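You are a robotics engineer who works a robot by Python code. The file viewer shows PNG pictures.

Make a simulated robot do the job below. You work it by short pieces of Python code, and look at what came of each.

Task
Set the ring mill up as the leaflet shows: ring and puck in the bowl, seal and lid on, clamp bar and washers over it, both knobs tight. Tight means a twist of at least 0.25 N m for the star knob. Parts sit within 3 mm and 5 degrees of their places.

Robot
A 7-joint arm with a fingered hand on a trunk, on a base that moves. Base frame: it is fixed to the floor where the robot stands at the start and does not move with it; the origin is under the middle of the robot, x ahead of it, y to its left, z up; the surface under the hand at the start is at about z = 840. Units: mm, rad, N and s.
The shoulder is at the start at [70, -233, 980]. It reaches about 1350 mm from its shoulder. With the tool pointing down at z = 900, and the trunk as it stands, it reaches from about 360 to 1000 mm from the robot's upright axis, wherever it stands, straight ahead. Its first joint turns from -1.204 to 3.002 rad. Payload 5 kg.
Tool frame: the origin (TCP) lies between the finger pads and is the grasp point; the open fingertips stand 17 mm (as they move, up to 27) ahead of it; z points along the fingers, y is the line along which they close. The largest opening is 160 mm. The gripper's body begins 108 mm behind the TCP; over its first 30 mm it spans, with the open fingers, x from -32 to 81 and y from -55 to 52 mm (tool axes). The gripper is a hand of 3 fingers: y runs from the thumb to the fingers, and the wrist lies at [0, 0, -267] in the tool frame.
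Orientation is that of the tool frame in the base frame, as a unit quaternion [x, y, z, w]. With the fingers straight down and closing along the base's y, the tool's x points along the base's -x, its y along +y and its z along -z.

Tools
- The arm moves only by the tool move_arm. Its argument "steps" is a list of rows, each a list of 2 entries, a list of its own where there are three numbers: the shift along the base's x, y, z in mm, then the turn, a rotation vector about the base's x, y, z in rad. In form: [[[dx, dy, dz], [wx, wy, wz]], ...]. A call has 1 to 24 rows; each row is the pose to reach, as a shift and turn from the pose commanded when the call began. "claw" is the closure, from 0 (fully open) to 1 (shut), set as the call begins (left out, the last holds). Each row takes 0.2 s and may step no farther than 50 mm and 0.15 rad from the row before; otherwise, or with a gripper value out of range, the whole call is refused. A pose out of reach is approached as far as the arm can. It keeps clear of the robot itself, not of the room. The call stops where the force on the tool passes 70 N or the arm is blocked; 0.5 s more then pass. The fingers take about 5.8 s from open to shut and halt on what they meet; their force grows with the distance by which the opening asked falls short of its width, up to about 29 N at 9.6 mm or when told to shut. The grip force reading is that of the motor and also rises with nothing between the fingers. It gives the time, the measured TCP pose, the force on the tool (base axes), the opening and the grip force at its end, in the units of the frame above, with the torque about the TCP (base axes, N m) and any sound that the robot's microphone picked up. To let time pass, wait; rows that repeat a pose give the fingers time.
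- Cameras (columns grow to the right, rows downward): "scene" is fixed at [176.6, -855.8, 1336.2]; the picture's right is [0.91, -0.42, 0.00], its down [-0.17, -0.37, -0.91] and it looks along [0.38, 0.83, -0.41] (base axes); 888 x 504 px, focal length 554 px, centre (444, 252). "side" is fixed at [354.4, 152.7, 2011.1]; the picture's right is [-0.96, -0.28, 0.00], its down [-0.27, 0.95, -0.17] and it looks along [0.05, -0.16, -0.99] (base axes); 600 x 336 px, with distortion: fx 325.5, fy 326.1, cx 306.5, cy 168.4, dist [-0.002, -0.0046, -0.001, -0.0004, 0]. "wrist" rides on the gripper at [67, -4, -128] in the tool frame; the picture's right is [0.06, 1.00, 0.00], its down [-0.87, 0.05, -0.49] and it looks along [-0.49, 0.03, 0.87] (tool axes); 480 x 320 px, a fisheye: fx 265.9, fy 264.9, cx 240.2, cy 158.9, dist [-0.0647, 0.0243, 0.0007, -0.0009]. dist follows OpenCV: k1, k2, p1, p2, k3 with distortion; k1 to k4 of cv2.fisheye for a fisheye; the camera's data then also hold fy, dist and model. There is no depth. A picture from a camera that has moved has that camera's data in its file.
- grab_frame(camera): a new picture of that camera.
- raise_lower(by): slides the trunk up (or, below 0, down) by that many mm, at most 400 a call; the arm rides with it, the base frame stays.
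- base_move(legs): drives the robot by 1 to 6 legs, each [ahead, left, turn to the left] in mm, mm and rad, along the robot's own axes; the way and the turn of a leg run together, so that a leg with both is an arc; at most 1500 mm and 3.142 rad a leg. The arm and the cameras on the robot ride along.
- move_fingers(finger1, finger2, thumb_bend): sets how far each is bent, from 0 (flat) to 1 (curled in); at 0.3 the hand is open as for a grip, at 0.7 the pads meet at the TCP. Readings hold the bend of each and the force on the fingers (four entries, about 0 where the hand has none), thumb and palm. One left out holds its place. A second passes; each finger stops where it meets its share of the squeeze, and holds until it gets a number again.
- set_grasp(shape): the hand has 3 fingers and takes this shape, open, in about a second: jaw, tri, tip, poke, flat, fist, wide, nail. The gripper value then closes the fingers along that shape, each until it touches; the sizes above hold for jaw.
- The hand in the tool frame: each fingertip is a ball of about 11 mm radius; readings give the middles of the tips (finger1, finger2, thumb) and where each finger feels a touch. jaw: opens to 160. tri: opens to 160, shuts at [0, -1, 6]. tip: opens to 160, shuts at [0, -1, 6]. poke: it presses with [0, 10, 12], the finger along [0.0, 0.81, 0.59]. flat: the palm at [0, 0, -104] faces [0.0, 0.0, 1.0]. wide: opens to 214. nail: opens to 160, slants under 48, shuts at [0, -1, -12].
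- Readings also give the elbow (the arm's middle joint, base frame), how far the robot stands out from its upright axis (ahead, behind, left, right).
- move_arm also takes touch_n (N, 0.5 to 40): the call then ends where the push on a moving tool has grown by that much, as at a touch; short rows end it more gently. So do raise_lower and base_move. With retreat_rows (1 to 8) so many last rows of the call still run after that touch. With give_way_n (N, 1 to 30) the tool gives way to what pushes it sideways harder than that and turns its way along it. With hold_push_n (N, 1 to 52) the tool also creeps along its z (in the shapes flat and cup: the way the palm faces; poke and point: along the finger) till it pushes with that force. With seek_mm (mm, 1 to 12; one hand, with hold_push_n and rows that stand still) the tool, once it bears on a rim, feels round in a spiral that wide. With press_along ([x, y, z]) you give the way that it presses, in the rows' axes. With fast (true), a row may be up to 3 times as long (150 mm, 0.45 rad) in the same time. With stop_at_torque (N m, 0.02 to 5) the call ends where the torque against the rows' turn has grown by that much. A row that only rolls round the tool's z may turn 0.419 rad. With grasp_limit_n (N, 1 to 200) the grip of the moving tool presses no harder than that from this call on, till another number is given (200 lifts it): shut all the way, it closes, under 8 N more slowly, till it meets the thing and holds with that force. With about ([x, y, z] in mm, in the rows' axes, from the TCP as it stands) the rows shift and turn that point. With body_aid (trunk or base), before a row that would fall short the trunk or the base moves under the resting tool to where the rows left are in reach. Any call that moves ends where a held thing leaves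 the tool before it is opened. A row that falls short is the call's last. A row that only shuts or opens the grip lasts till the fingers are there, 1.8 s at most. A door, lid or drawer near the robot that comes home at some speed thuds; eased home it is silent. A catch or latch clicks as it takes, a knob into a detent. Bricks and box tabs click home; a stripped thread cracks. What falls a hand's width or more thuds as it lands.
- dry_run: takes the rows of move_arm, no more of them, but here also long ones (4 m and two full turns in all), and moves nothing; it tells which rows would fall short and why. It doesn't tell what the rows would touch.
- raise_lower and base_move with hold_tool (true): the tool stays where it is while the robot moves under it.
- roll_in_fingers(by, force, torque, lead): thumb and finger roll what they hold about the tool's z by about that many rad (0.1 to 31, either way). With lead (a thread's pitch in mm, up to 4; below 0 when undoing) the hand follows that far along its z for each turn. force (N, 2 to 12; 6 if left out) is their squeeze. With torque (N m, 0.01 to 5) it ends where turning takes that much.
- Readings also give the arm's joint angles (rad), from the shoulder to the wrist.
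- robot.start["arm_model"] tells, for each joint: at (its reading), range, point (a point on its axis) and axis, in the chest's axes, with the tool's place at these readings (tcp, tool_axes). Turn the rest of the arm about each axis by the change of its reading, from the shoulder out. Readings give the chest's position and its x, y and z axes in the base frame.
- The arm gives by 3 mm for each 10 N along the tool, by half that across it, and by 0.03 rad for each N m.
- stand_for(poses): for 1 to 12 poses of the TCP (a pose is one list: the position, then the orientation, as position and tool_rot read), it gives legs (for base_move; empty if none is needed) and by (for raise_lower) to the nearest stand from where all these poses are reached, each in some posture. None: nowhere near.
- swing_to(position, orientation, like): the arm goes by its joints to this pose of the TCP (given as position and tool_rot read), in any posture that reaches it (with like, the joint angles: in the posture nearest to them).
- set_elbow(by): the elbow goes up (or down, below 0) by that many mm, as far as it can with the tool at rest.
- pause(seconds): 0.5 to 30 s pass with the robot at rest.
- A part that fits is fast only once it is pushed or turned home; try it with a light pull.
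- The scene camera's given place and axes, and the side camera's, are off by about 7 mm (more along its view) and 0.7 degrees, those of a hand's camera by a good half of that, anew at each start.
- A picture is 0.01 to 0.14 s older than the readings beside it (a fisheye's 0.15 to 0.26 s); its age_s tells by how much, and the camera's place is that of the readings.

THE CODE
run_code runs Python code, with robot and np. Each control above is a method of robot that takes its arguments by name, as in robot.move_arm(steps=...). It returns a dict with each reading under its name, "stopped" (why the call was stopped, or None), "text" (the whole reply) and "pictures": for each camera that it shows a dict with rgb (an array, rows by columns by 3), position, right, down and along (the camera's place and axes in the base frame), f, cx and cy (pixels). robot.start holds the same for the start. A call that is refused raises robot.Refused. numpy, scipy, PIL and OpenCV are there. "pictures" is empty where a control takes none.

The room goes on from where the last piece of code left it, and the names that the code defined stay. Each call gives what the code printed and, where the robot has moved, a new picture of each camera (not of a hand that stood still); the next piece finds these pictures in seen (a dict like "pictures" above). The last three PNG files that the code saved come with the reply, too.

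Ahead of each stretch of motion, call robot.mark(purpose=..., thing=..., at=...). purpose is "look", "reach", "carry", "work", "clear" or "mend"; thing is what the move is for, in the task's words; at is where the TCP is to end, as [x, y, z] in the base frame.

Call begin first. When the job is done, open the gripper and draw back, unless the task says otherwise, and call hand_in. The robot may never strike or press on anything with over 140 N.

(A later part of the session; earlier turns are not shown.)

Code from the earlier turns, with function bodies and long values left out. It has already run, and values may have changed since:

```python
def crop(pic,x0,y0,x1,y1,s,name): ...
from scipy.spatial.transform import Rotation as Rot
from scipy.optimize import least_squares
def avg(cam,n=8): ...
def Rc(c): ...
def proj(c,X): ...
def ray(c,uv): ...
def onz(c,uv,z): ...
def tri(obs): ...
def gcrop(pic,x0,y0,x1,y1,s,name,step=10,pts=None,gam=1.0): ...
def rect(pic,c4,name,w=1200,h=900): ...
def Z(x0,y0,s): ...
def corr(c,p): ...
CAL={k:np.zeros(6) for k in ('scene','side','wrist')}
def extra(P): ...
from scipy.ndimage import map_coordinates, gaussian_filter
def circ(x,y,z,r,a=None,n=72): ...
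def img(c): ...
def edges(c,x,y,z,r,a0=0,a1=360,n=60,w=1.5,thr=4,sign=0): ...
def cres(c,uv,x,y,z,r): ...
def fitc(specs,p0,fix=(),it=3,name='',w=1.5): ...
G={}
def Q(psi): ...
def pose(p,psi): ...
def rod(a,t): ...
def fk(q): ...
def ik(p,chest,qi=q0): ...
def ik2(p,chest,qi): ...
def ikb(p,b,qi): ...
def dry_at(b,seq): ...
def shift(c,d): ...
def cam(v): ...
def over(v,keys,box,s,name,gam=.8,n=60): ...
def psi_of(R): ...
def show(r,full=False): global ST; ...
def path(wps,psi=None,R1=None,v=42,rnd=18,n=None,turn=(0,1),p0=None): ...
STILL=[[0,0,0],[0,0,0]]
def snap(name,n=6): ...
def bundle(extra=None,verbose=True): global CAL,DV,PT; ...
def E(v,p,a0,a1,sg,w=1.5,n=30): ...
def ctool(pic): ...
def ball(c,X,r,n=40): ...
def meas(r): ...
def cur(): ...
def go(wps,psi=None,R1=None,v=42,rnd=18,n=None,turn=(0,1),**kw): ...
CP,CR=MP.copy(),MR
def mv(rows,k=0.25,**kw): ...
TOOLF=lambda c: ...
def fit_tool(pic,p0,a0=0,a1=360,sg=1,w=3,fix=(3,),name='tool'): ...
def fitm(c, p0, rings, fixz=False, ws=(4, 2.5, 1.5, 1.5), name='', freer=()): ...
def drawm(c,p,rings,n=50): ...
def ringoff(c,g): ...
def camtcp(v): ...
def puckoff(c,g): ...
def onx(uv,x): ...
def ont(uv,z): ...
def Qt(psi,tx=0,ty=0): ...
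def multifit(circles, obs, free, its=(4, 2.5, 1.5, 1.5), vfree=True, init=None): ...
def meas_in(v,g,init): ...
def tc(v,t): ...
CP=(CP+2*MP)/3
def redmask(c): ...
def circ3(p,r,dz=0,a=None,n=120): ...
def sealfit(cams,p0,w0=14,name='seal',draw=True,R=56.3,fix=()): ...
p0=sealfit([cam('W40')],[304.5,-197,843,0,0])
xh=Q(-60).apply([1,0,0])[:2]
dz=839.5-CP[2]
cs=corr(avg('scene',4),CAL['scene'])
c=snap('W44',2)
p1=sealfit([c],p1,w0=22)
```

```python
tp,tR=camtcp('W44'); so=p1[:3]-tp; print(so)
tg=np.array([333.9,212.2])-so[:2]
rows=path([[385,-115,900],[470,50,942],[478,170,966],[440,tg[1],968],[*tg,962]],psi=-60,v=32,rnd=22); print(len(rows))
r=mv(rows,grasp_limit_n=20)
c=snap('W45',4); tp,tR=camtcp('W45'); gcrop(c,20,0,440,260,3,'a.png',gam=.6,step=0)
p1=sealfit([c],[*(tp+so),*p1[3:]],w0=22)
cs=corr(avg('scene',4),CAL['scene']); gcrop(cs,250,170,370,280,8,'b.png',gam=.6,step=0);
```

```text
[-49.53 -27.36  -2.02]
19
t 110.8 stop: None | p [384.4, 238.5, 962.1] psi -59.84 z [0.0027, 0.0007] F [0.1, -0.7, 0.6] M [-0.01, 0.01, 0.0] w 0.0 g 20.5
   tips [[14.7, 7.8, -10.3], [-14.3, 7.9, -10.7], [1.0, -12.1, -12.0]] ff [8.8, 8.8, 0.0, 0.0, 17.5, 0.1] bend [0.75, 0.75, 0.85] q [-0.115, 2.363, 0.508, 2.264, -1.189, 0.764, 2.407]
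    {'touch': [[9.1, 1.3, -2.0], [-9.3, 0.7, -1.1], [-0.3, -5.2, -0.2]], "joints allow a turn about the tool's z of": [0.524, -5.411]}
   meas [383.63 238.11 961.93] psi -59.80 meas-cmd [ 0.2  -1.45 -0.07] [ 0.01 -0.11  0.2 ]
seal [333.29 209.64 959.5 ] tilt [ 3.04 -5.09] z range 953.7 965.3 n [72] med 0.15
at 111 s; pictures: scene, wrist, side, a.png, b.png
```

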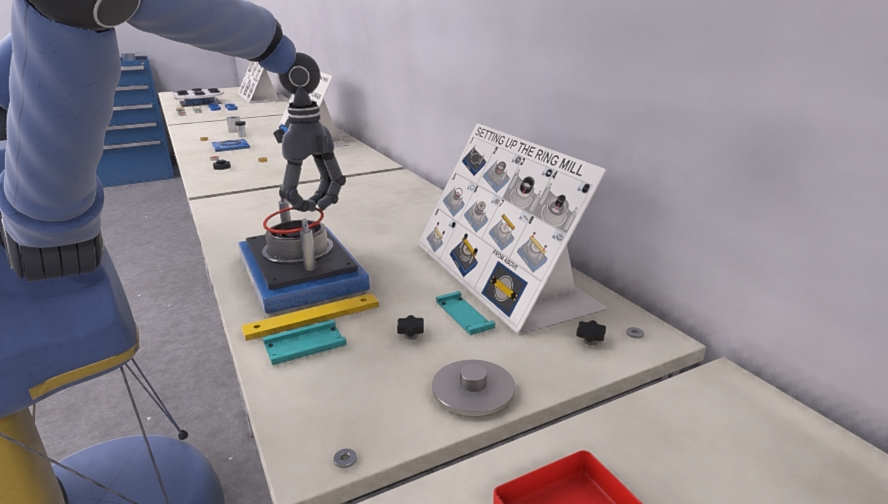

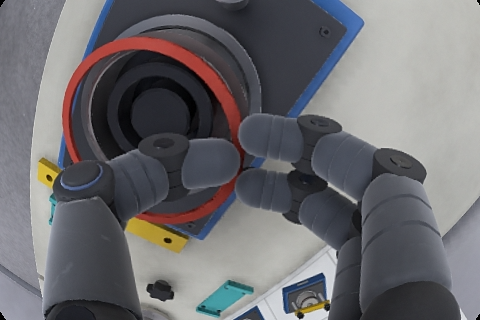

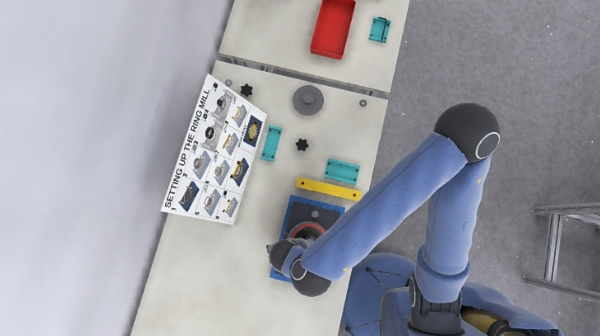

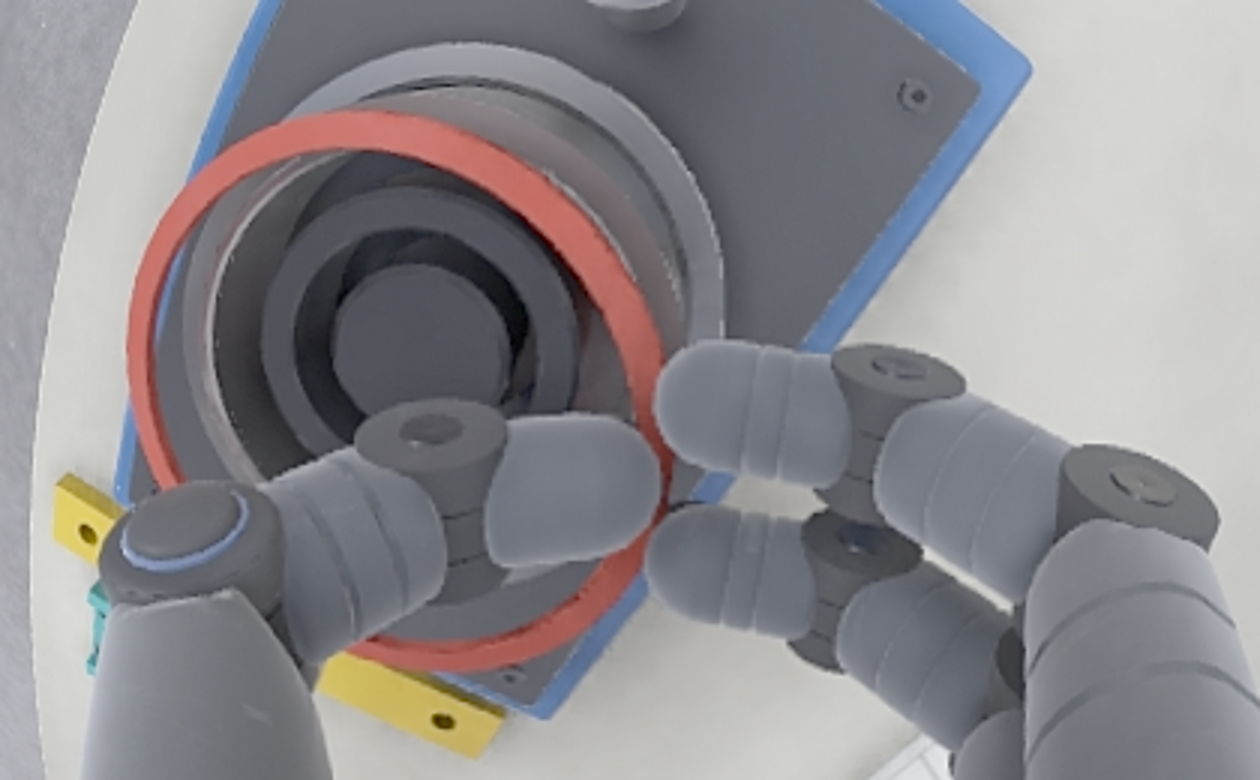

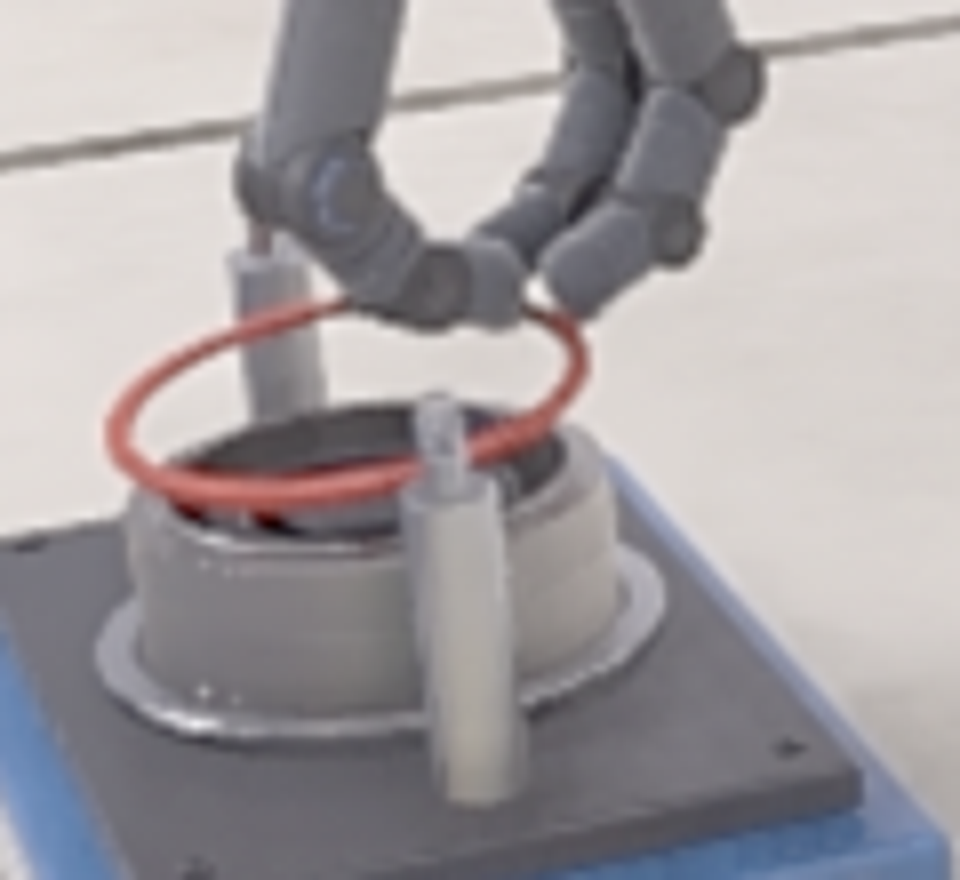

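```python
CI3={'lip':['x','y','z',48.7],'sh':['x','y','z-2.3',58.5],'seat':['x-.35','y-.25','z-41',69.75],'ri':['x-1.5','y+.1','z-7.3',28.87],'ro':['x-1.5','y+.1','z-7.8',37.8],'pk':['x-.35','y+.7','z-8.74',20.93]}
def bowl_in(v,obs=None,g=(333.9,212,939)):
    obs=obs or [('lip',135,215,1),('seat',65,150,-1),('ri',60,220,0),('ro',60,220,0),('pk',30,220,0),('sh',165,215,-1)]
    V,T,CM,GE=multifit(CI3,[(v,)+o for o in obs],dict(x=g[0],y=g[1],z=g[2]),vfree=False,its=(6,5,4,2.5,1.5))
    return np.array([V['x'],V['y'],V['z']]),GE
b,GE=bowl_in('W45'); print(p1[:3]-b)
gcrop(c,40,0,300,240,4.5,'a.png',gam=.5,pts=np.vstack([proj(c,circ(*GE[k],n=36)) for k in GE]+[proj(c,circ(*b,51.7,n=36))]),step=0);
ps=sealfit([cs],p1,fix=(2,3,4)); ps=sealfit([cs],p1,fix=(1,3,4))
```

```text
{'x': 335.0, 'y': 213.56, 'z': 937.81} {} med 0.16
[-1.71 -3.91 21.69]
seal [332.74 209.36 959.5 ] tilt [ 3.04 -5.09] z range 953.7 965.3 n [64] med 0.07
seal [332.78 209.64 959.34] tilt [ 3.04 -5.09] z range 953.5 965.2 n [64] med 0.07
at 111 s; pictures: a.png
```

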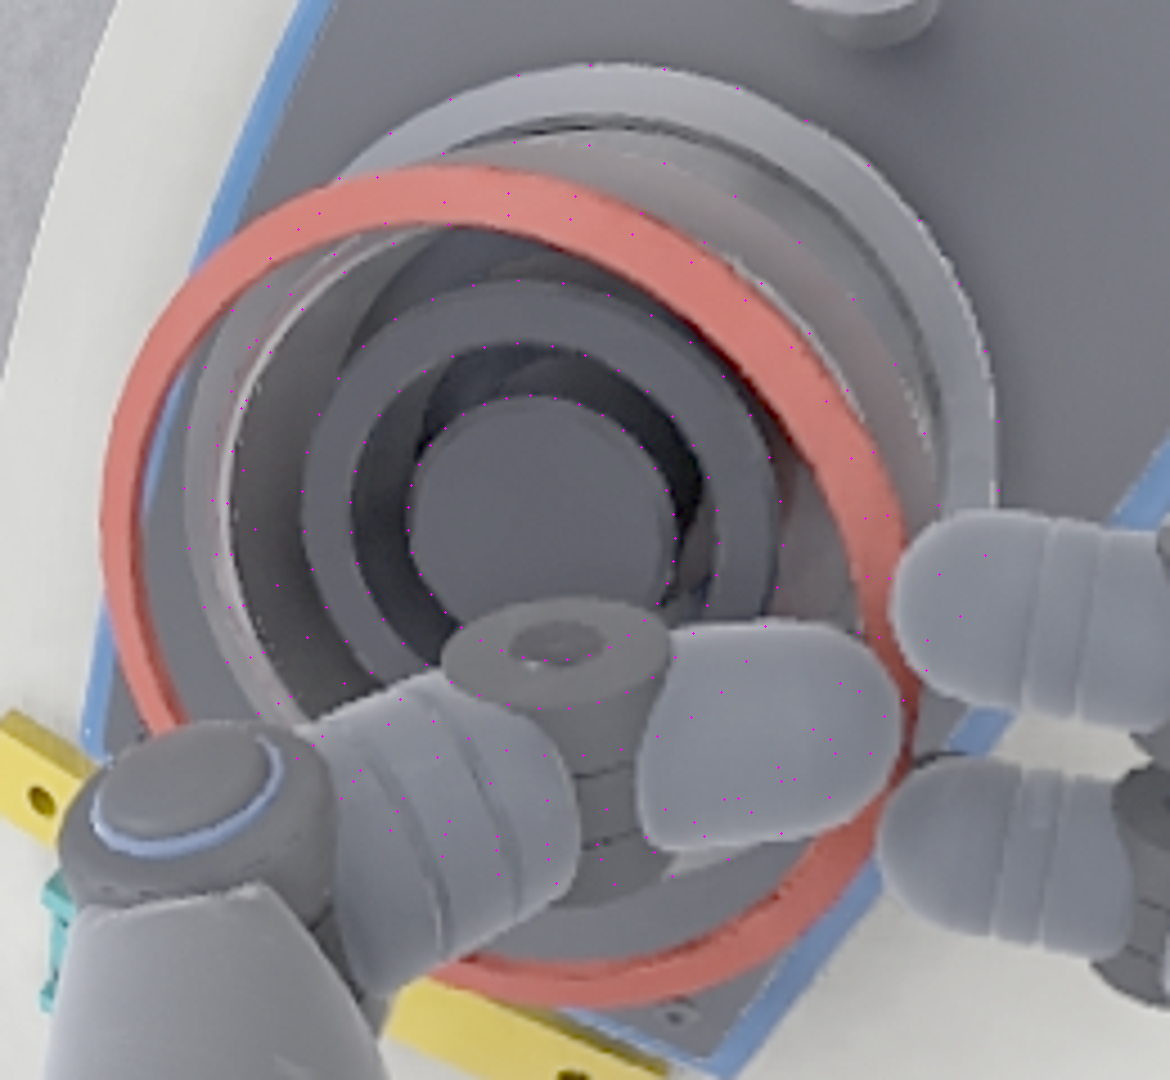

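```python
d=b[:2]-p1[:2]
r=go([[*(CP[:2]+d),CP[2]-19]],R1=CR*Rot.from_euler('x',3.5,degrees=True),v=7)
def sealoff(v):
    global p1,b
    c=snap(v,4); tp,tR=camtcp(v)
    g=tp+tR.apply(sT); nrm=tR.apply(sN)
    p1=sealfit([c],[*g,-nrm[1],nrm[0]],w0=14); b,GE=bowl_in(v,obs=[('seat',65,150,-1),('ri',60,220,0),('ro',60,220,0),('pk',30,220,0)]); print('off',p1[:3]-b)
    gcrop(c,40,0,300,240,4.5,'a.png',gam=.5,pts=np.vstack([proj(c,circ(*GE[k],n=36)) for k in ('seat','ri','pk')]+[proj(c,circ(*b,52,n=36))]),step=0)
    cs=corr(avg('scene',4),CAL['scene']); gcrop(cs,250,180,360,275,9,'b.png',gam=.6,step=0); sealfit([cs],p1,fix=(1,3,4))
tp,tR=camtcp('W45'); sT=tR.inv().apply(p1[:3]-tp); sN=tR.inv().apply(Rot.from_rotvec([*p1[3:],0]).apply([0,0,1]))
sealoff('W46')
```

```text
t 112.3 stop: None | p [385.0, 243.3, 943.2] psi -59.75 z [-0.0556, -0.0326] F [0.4, 0.3, -0.4] M [-0.01, 0.0, -0.02] w 0.0 g 20.4
   tips [[14.7, 7.8, -10.3], [-14.3, 7.9, -10.7], [1.0, -12.1, -12.0]] ff [8.9, 8.9, 0.1, 0.0, 17.8, 0.0] bend [0.75, 0.75, 0.85] q [-0.176, 2.398, 0.508, 2.248, -1.18, 0.782, 2.407]
    {'touch': [[9.0, 0.7, -1.6], [-8.6, 1.2, -2.1], [0.8, -5.1, -0.8]], "joints allow a turn about the tool's z of": [0.524, -5.411]}
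   meas [384.92 243.   943.96] psi -59.70 meas-cmd [-0.27 -0.12  0.98] [-0.01  0.17  0.25]
seal [335.53 214.55 946.12] tilt [ 0.97 -1.36] z range 944.5 947.8 n [79] med 0.10
{'x': 334.7, 'y': 212.83, 'z': 937.74} {} med 0.19
off [0.83 1.72 8.38]
seal [335.15 214.55 946.07] tilt [ 0.97 -1.36] z range 944.4 947.7 n [52] med 0.10
at 112 s; pictures: scene, wrist, side, a.png, b.png
```

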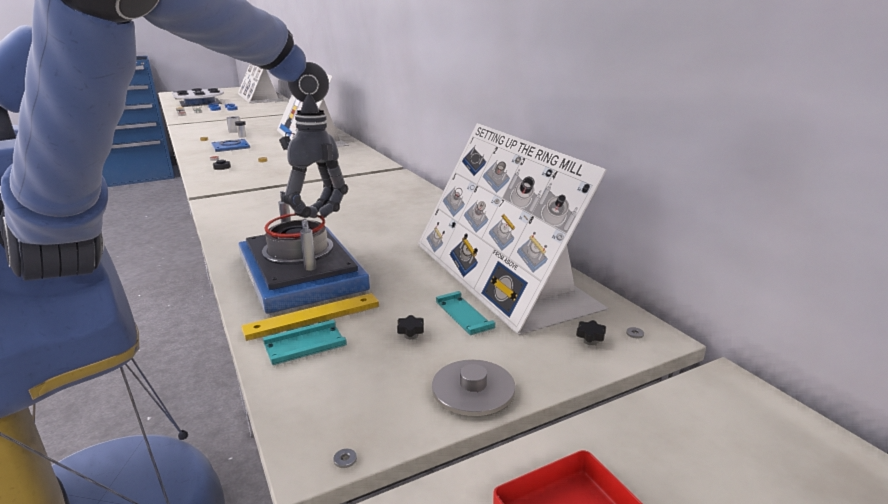

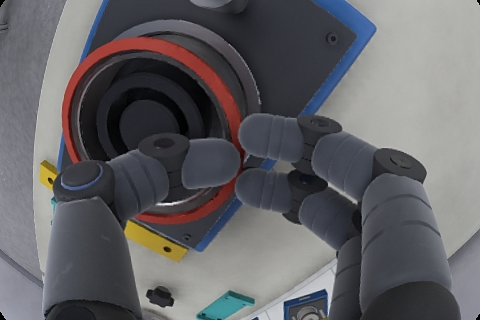

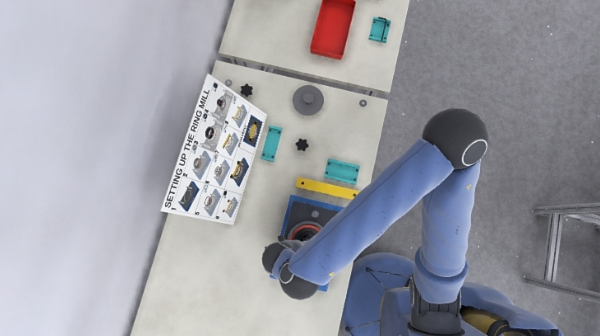

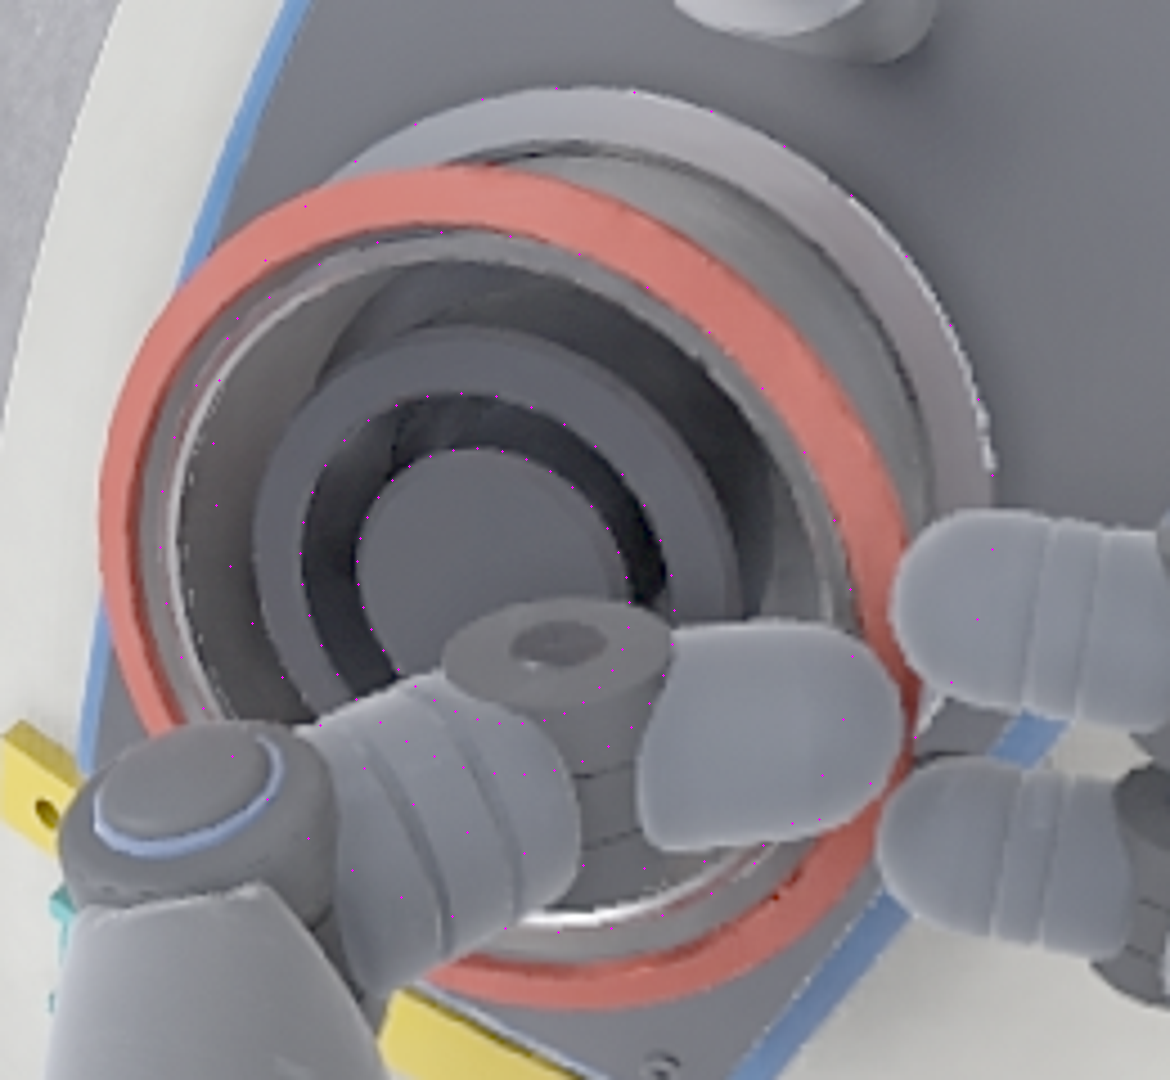

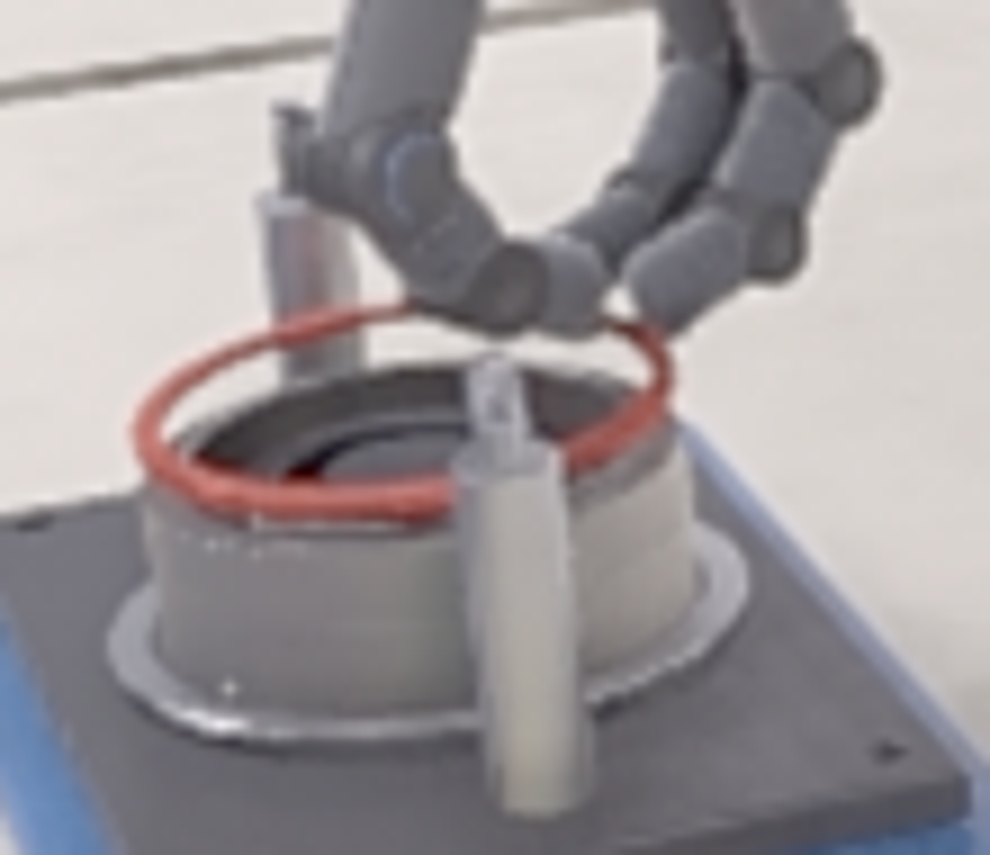

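```python
rows=[[[-.6,-.9,-1],[0,0,0]]]+[[[-.9,-1.2,-z],[0,0,0]] for z in (2.2,3.4,4.5,5.5,6.5,7.5,8.5,9.5)]
r=mv(rows,touch_n=2.0); sealoff('W47')
```

```text
t 114.4 stop: stopped in row 8: the force on the tool changed by as much as was asked; the commanded pose now lies on the row's line, as far along as the tool got | p [384.7, 242.4, 934.4] psi -59.75 z [-0.0556, -0.0326] F [-0.6, -1.2, 0.3] M [-0.06, 0.0, 0.0] w 0.0 g 19.9
   tips [[14.7, 7.8, -10.3], [-14.3, 7.9, -10.7], [1.0, -12.1, -12.0]] ff [8.4, 8.7, 0.1, 0.0, 19.2, 0.0] bend [0.75, 0.75, 0.85] q [-0.183, 2.393, 0.504, 2.257, -1.173, 0.766, 2.412]
    {'touch': [[8.5, 1.2, -2.5], [-9.4, 0.8, -1.8], [-0.4, -5.5, -0.6]], "joints allow a turn about the tool's z of": [0.524, -5.411], 'stopped in row 8': "the force on the tool changed by as much as was asked; the commanded pose now lies on the row's line, as far along as the tool got"}
   meas [384.27 241.87 935.11] psi -59.73 meas-cmd [ 0.05 -0.02  1.38] [-0.05  0.14  0.16]
   TEXT: ['touch: [[8.5, 1.2, -2.5], [-9.4, 0.8, -1.8], [-0.4, -5.5, -0.6]]', "joints allow a turn about the tool's z of: [0.524, -5.411]", "stopped in row 8: the force on the tool changed by as much as was asked; the commanded pose now lies on the row's line, as far along as the tool got"]
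seal [334.24 212.79 937.64] tilt [-0.1  -0.76] z range 936.9 938.4 n [74] med 0.12
{'x': 334.48, 'y': 212.7, 'z': 937.11} {} med 0.17
off [-0.24  0.09  0.53]
seal [333.82 212.79 937.95] tilt [-0.1  -0.76] z range 937.2 938.7 n [40] med 0.20
at 114 s; pictures: scene, wrist, side, a.png, b.png
```

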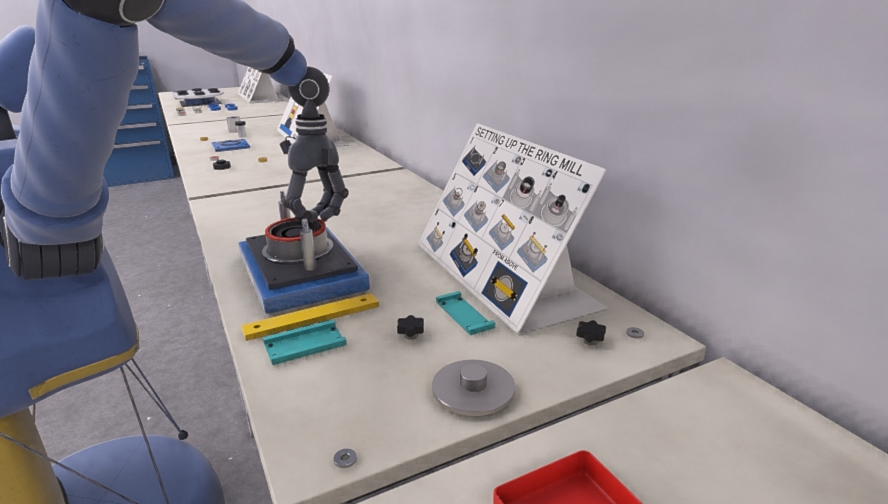

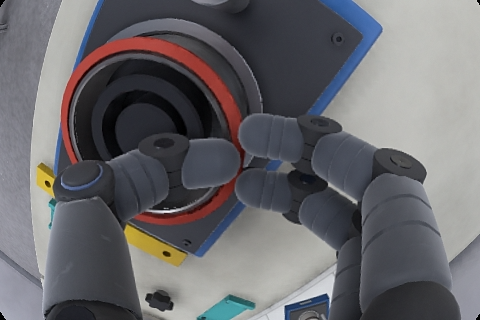

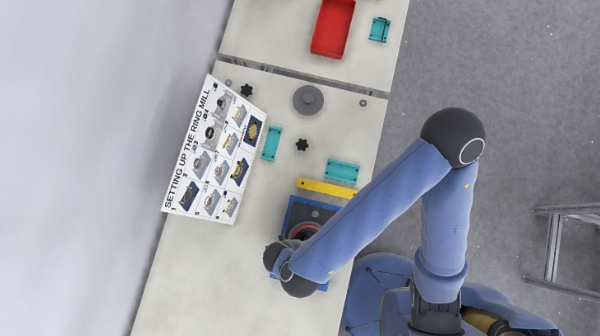

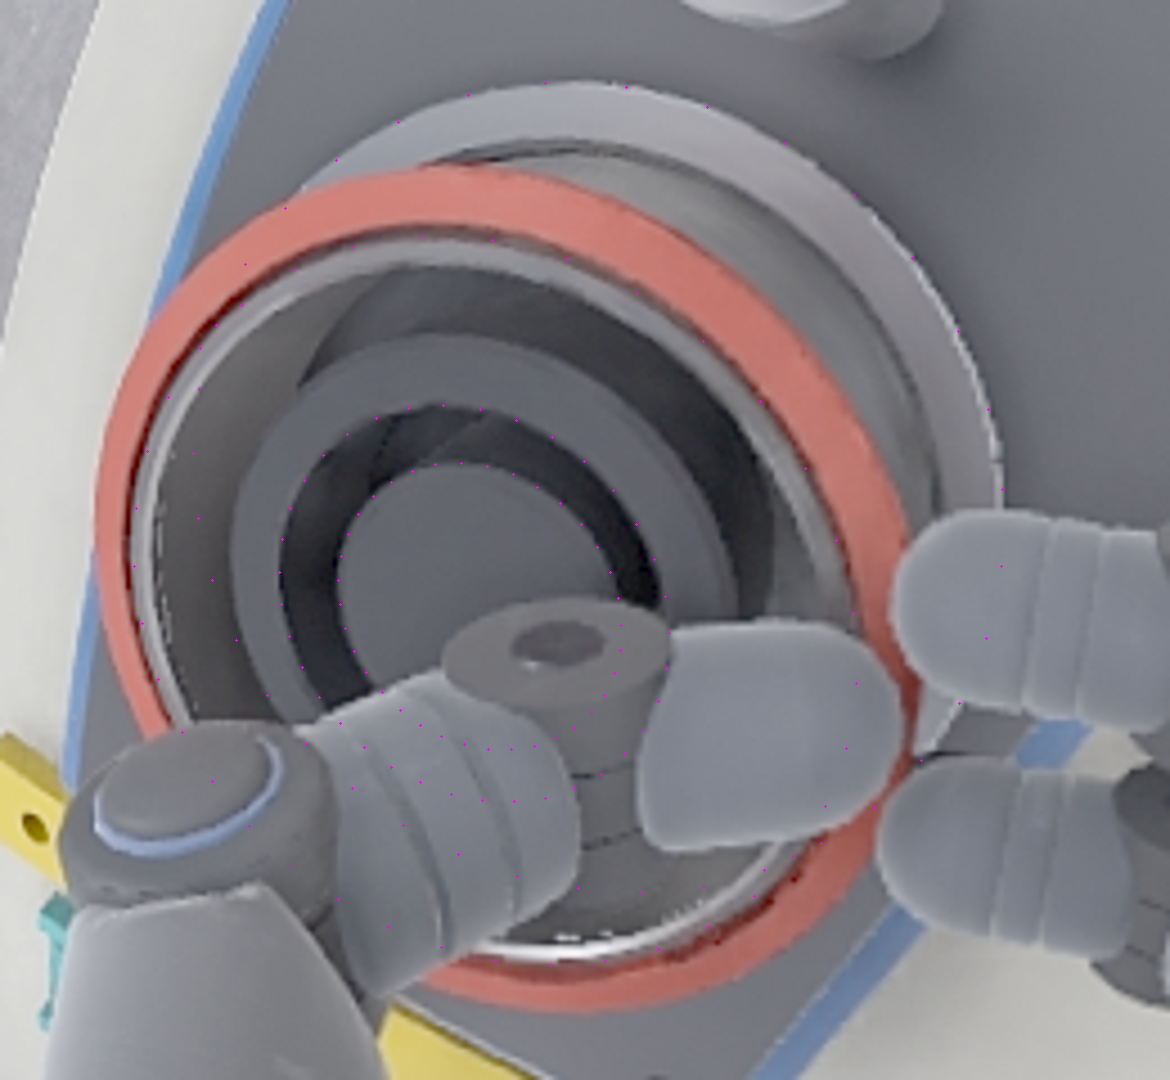

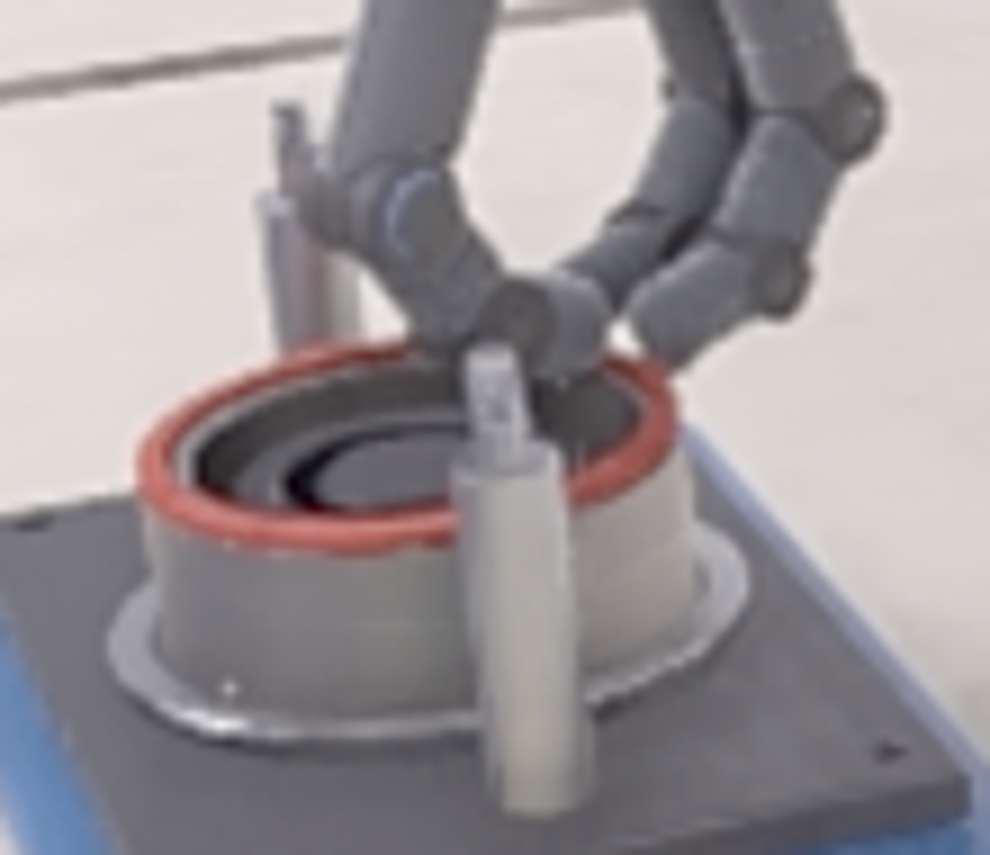

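```python
robot.mark(purpose="clear",thing="seal",at=[390,235,975])
r=mv([STILL],claw=1-10/160,k=.1)
assert max(r['finger forces'])<3
r=go([[CP[0],CP[1],955],[CP[0]+8,CP[1]-3,975]],v=16,psi=-60)
c=snap('W48',6)
p1=sealfit([c],[334.4,212.7,937,0,0],w0=10); b,GE=bowl_in('W48',obs=[('seat',65,150,-1),('ri',60,220,0),('ro',60,220,0),('pk',30,220,0)]); print('off',p1[:3]-b)
gcrop(c,60,0,300,220,5,'a.png',gam=.5,step=0)
cs=corr(avg('scene',4),CAL['scene']); gcrop(cs,250,180,360,275,9,'b.png',gam=.6,step=0)
G['lid']=fitc([('S',-20,160,1),('D',200,340,1),('W0',-60,110,1)],[477.4,-283.6,852,59.3],name='lid')
G['lidk']=fitc([('S',150,330),('W0',0,360)],[477.4,-283.6,873,19],name='lidk')
gcrop(cam('W38'),200,220,360,320,6,'c.png',gam=.7,step=0);
```

```text
t 115.6 stop: None | p [384.8, 242.8, 934.3] psi -59.75 z [-0.0556, -0.0326] F [0.3, -0.4, -0.2] M [-0.03, -0.01, 0.01] w 9.8 g 0.0
   tips [[15.1, 15.0, -11.2], [-15.4, 16.0, -11.9], [0.0, -17.7, -13.4]] ff [0.0, 0.0, 0.0, 0.0, 0.0, 0.0] bend [0.72, 0.72, 0.58] q [-0.185, 2.393, 0.504, 2.257, -1.173, 0.766, 2.414]
    {'mean force': [-0.23, -0.72, 0.49], "joints allow a turn about the tool's z of": [0.524, -5.411]}
   meas [384.42 242.23 935.  ] psi -59.73 meas-cmd [ 0.05  0.18 -0.02] [ 0.    0.   -0.01]
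t 117.1 stop: None | p [392.4, 240.3, 975.4] psi -60.26 z [-0.0035, 0.002] F [-0.5, -0.2, -0.2] M [0.04, -0.03, 0.03] w 9.3 g 0.1
   tips [[14.5, 15.8, -10.6], [-15.4, 16.0, -11.9], [0.0, -17.2, -13.1]] ff [0.1, 0.0, 0.1, 0.1, 0.0, 0.0] bend [0.72, 0.72, 0.59] q [-0.115, 2.386, 0.504, 2.225, -1.196, 0.792, 2.384]
    {"joints allow a turn about the tool's z of": [0.524, -5.411]}
   meas [392.38 239.64 974.98] psi -60.20 meas-cmd [ 0.01  0.57 -0.02] [ 0.09  0.23 -0.2 ]
seal [335.73 213.2  936.01] tilt [-1.11  0.57] z range 934.8 937.2 n [73] med 0.10
{'x': 335.82, 'y': 213.05, 'z': 937.35} {} med 0.20
off [-0.08  0.16 -1.34]
lid [ 477.4  -283.31  852.38   58.9 ] n [60, 60, 60] med 0.1
lidk [ 477.52 -283.2   872.75   18.7 ] n [59, 60] med 0.22
at 117 s; pictures: scene, wrist, side, a.png, b.png, c.png
```

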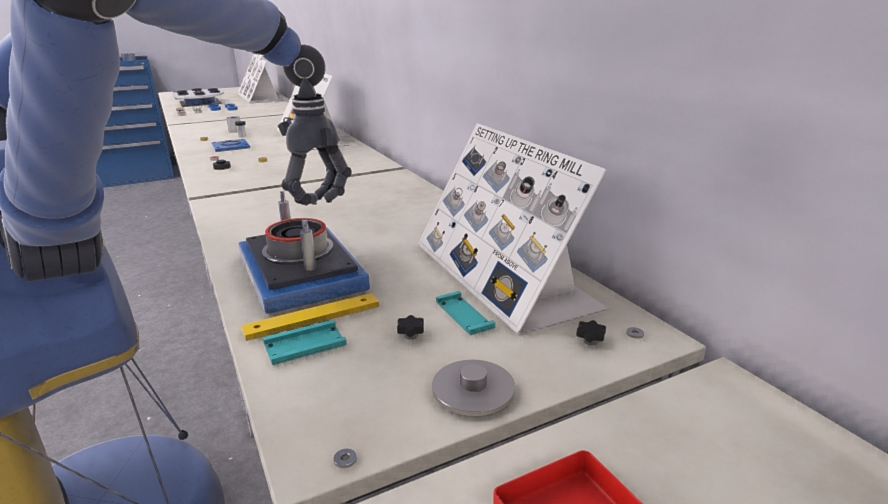

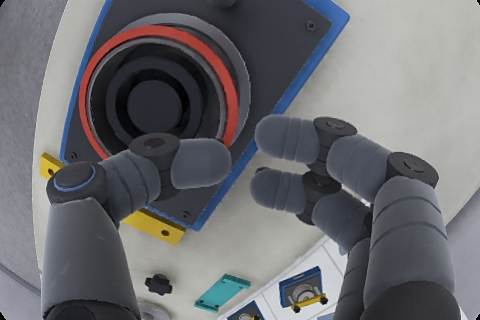

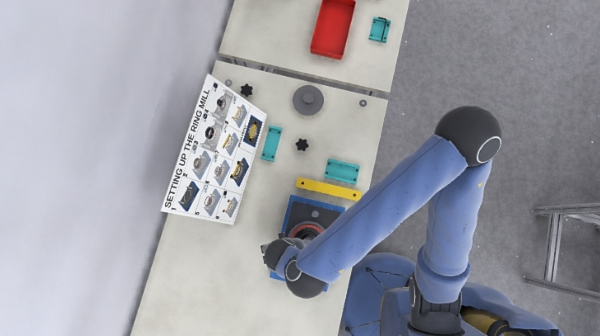

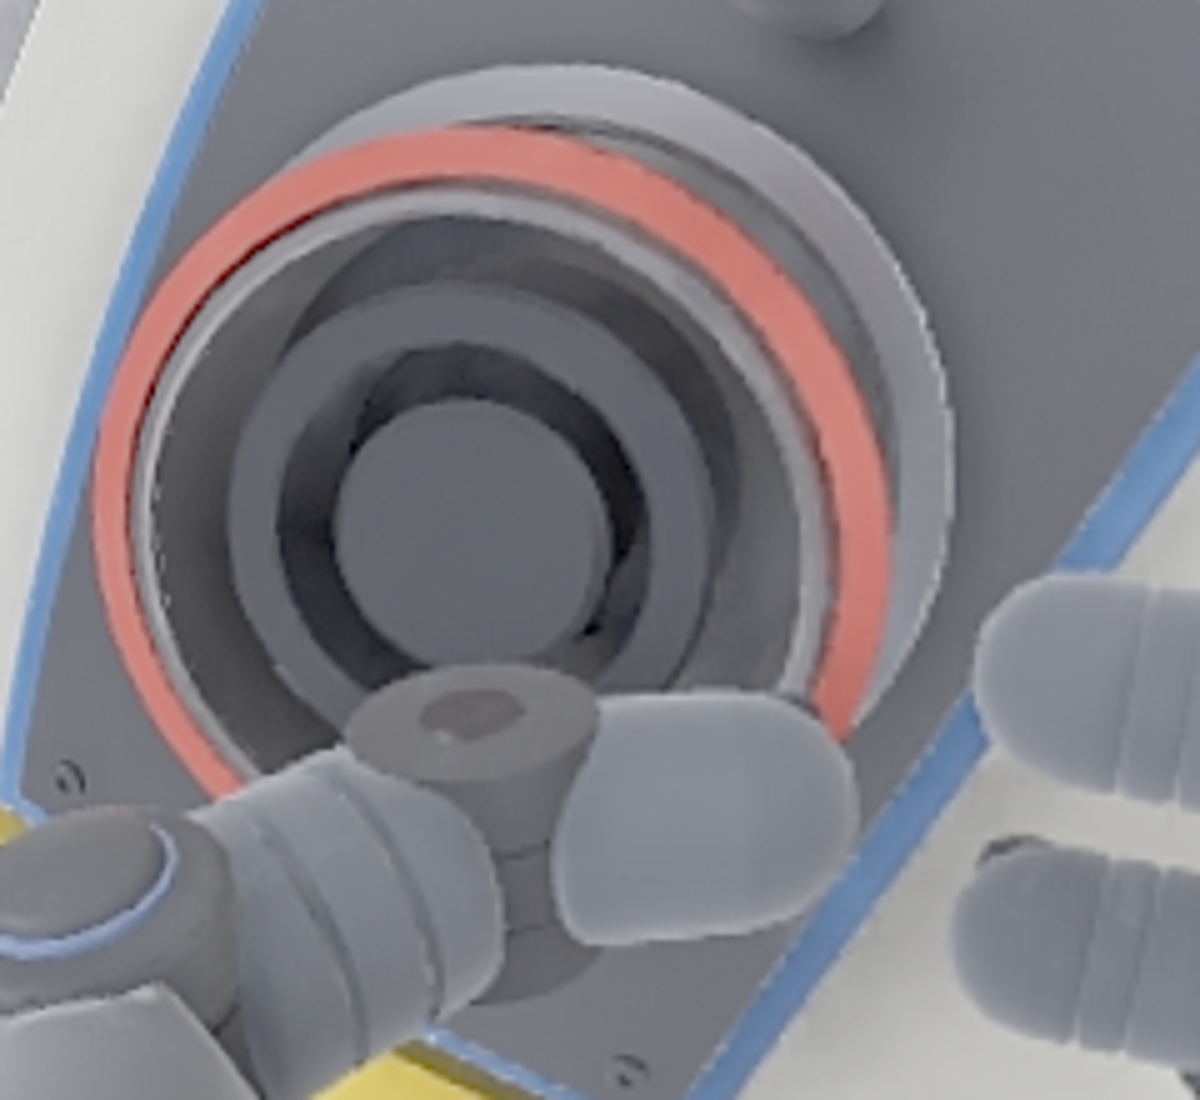

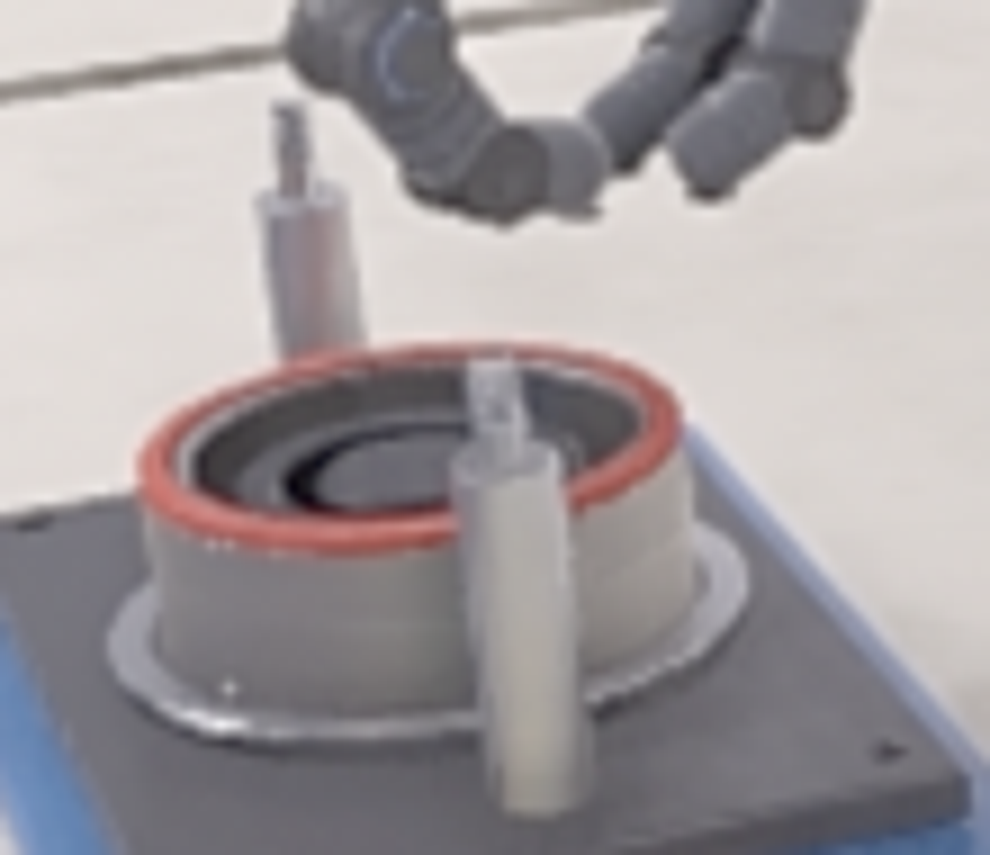

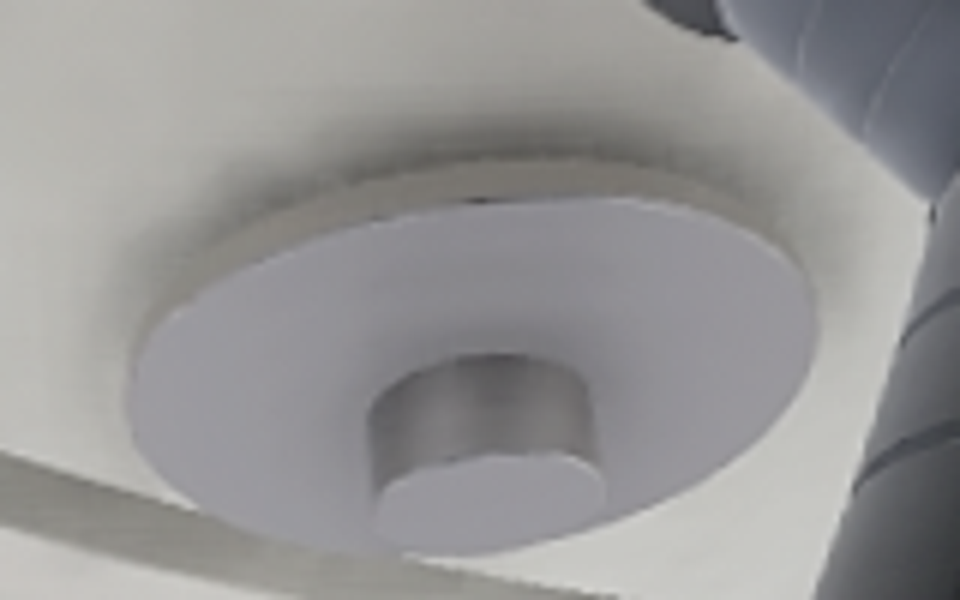

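```python
yh=Q(3).apply([0,1,0])[:2]; tg=G['lidk'][:2]-1.5*yh
robot.mark(purpose="reach",thing="lid",at=[*tg,871])
r=show(robot.set_grasp(shape='jaw'))
rows=path([[440,190,1000],[465,60,1005],[477,-150,965],[*tg,935],[*tg,903]],psi=3,v=34,rnd=25,turn=(.3,.92)); print(len(rows))
r=mv(rows,claw=1-54/160,grasp_limit_n=200)
c=snap('W49'); tp,tR=camtcp('W49')
LG=[(0,18.7,0,360,0),(-20.4,58.9,110,250,1),(-20.4,58.9,-40,40,1)]
l=fitm(c,G['lidk'],LG,name='lid',ws=(7,5,3,1.5)); print(tR.inv().apply(l[:3]-tp))
gcrop(c,110,10,370,240,4,'a.png',gam=.6,pts=drawm(c,l,LG,24),step=0);
```

```text
t 118.0 stop: None | p [392.3, 240.1, 975.4] psi -60.26 z [-0.0035, 0.002] F [0.2, 0.3, 0.6] M [-0.02, 0.02, 0.0] w 158.4 g 0.1
   tips [[15.2, 84.7, 7.8], [-15.3, 85.4, 8.0], [0.4, -89.6, 5.8]] ff [0.1, 0.1, 0.0, 0.1, 0.0, 0.0] bend [0.32, 0.32, 0.31] q [-0.115, 2.386, 0.504, 2.225, -1.196, 0.791, 2.384]
20
t 122.3 stop: None | p [478.4, -284.7, 905.0] psi 2.75 z [-0.0, 0.002] F [-0.5, -0.4, -0.2] M [-0.04, 0.03, -0.01] w 53.6 g 0.1
   tips [[15.3, 36.9, 6.1], [-15.7, 37.4, 6.2], [0.6, -39.3, 4.6]] ff [0.1, 0.1, 0.1, 0.0, 0.0, 0.0] bend [0.57, 0.57, 0.56] q [0.04, 2.311, -0.466, 1.567, -1.157, 0.737, 0.168]
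    {"joints allow a turn about the tool's z of": [2.967, -3.491]}
   meas [ 478.29 -284.53  905.34] psi 2.79 meas-cmd [0.7  0.17 2.34] [ 0.06  0.01 -0.21]
lid [ 477.22 -284.69  870.34   18.7    58.9    58.9 ] n [90, 35, 18] med 0.43
[ 0.97 -0.29 35.34]
at 122 s; pictures: scene, wrist, side, a.png
```

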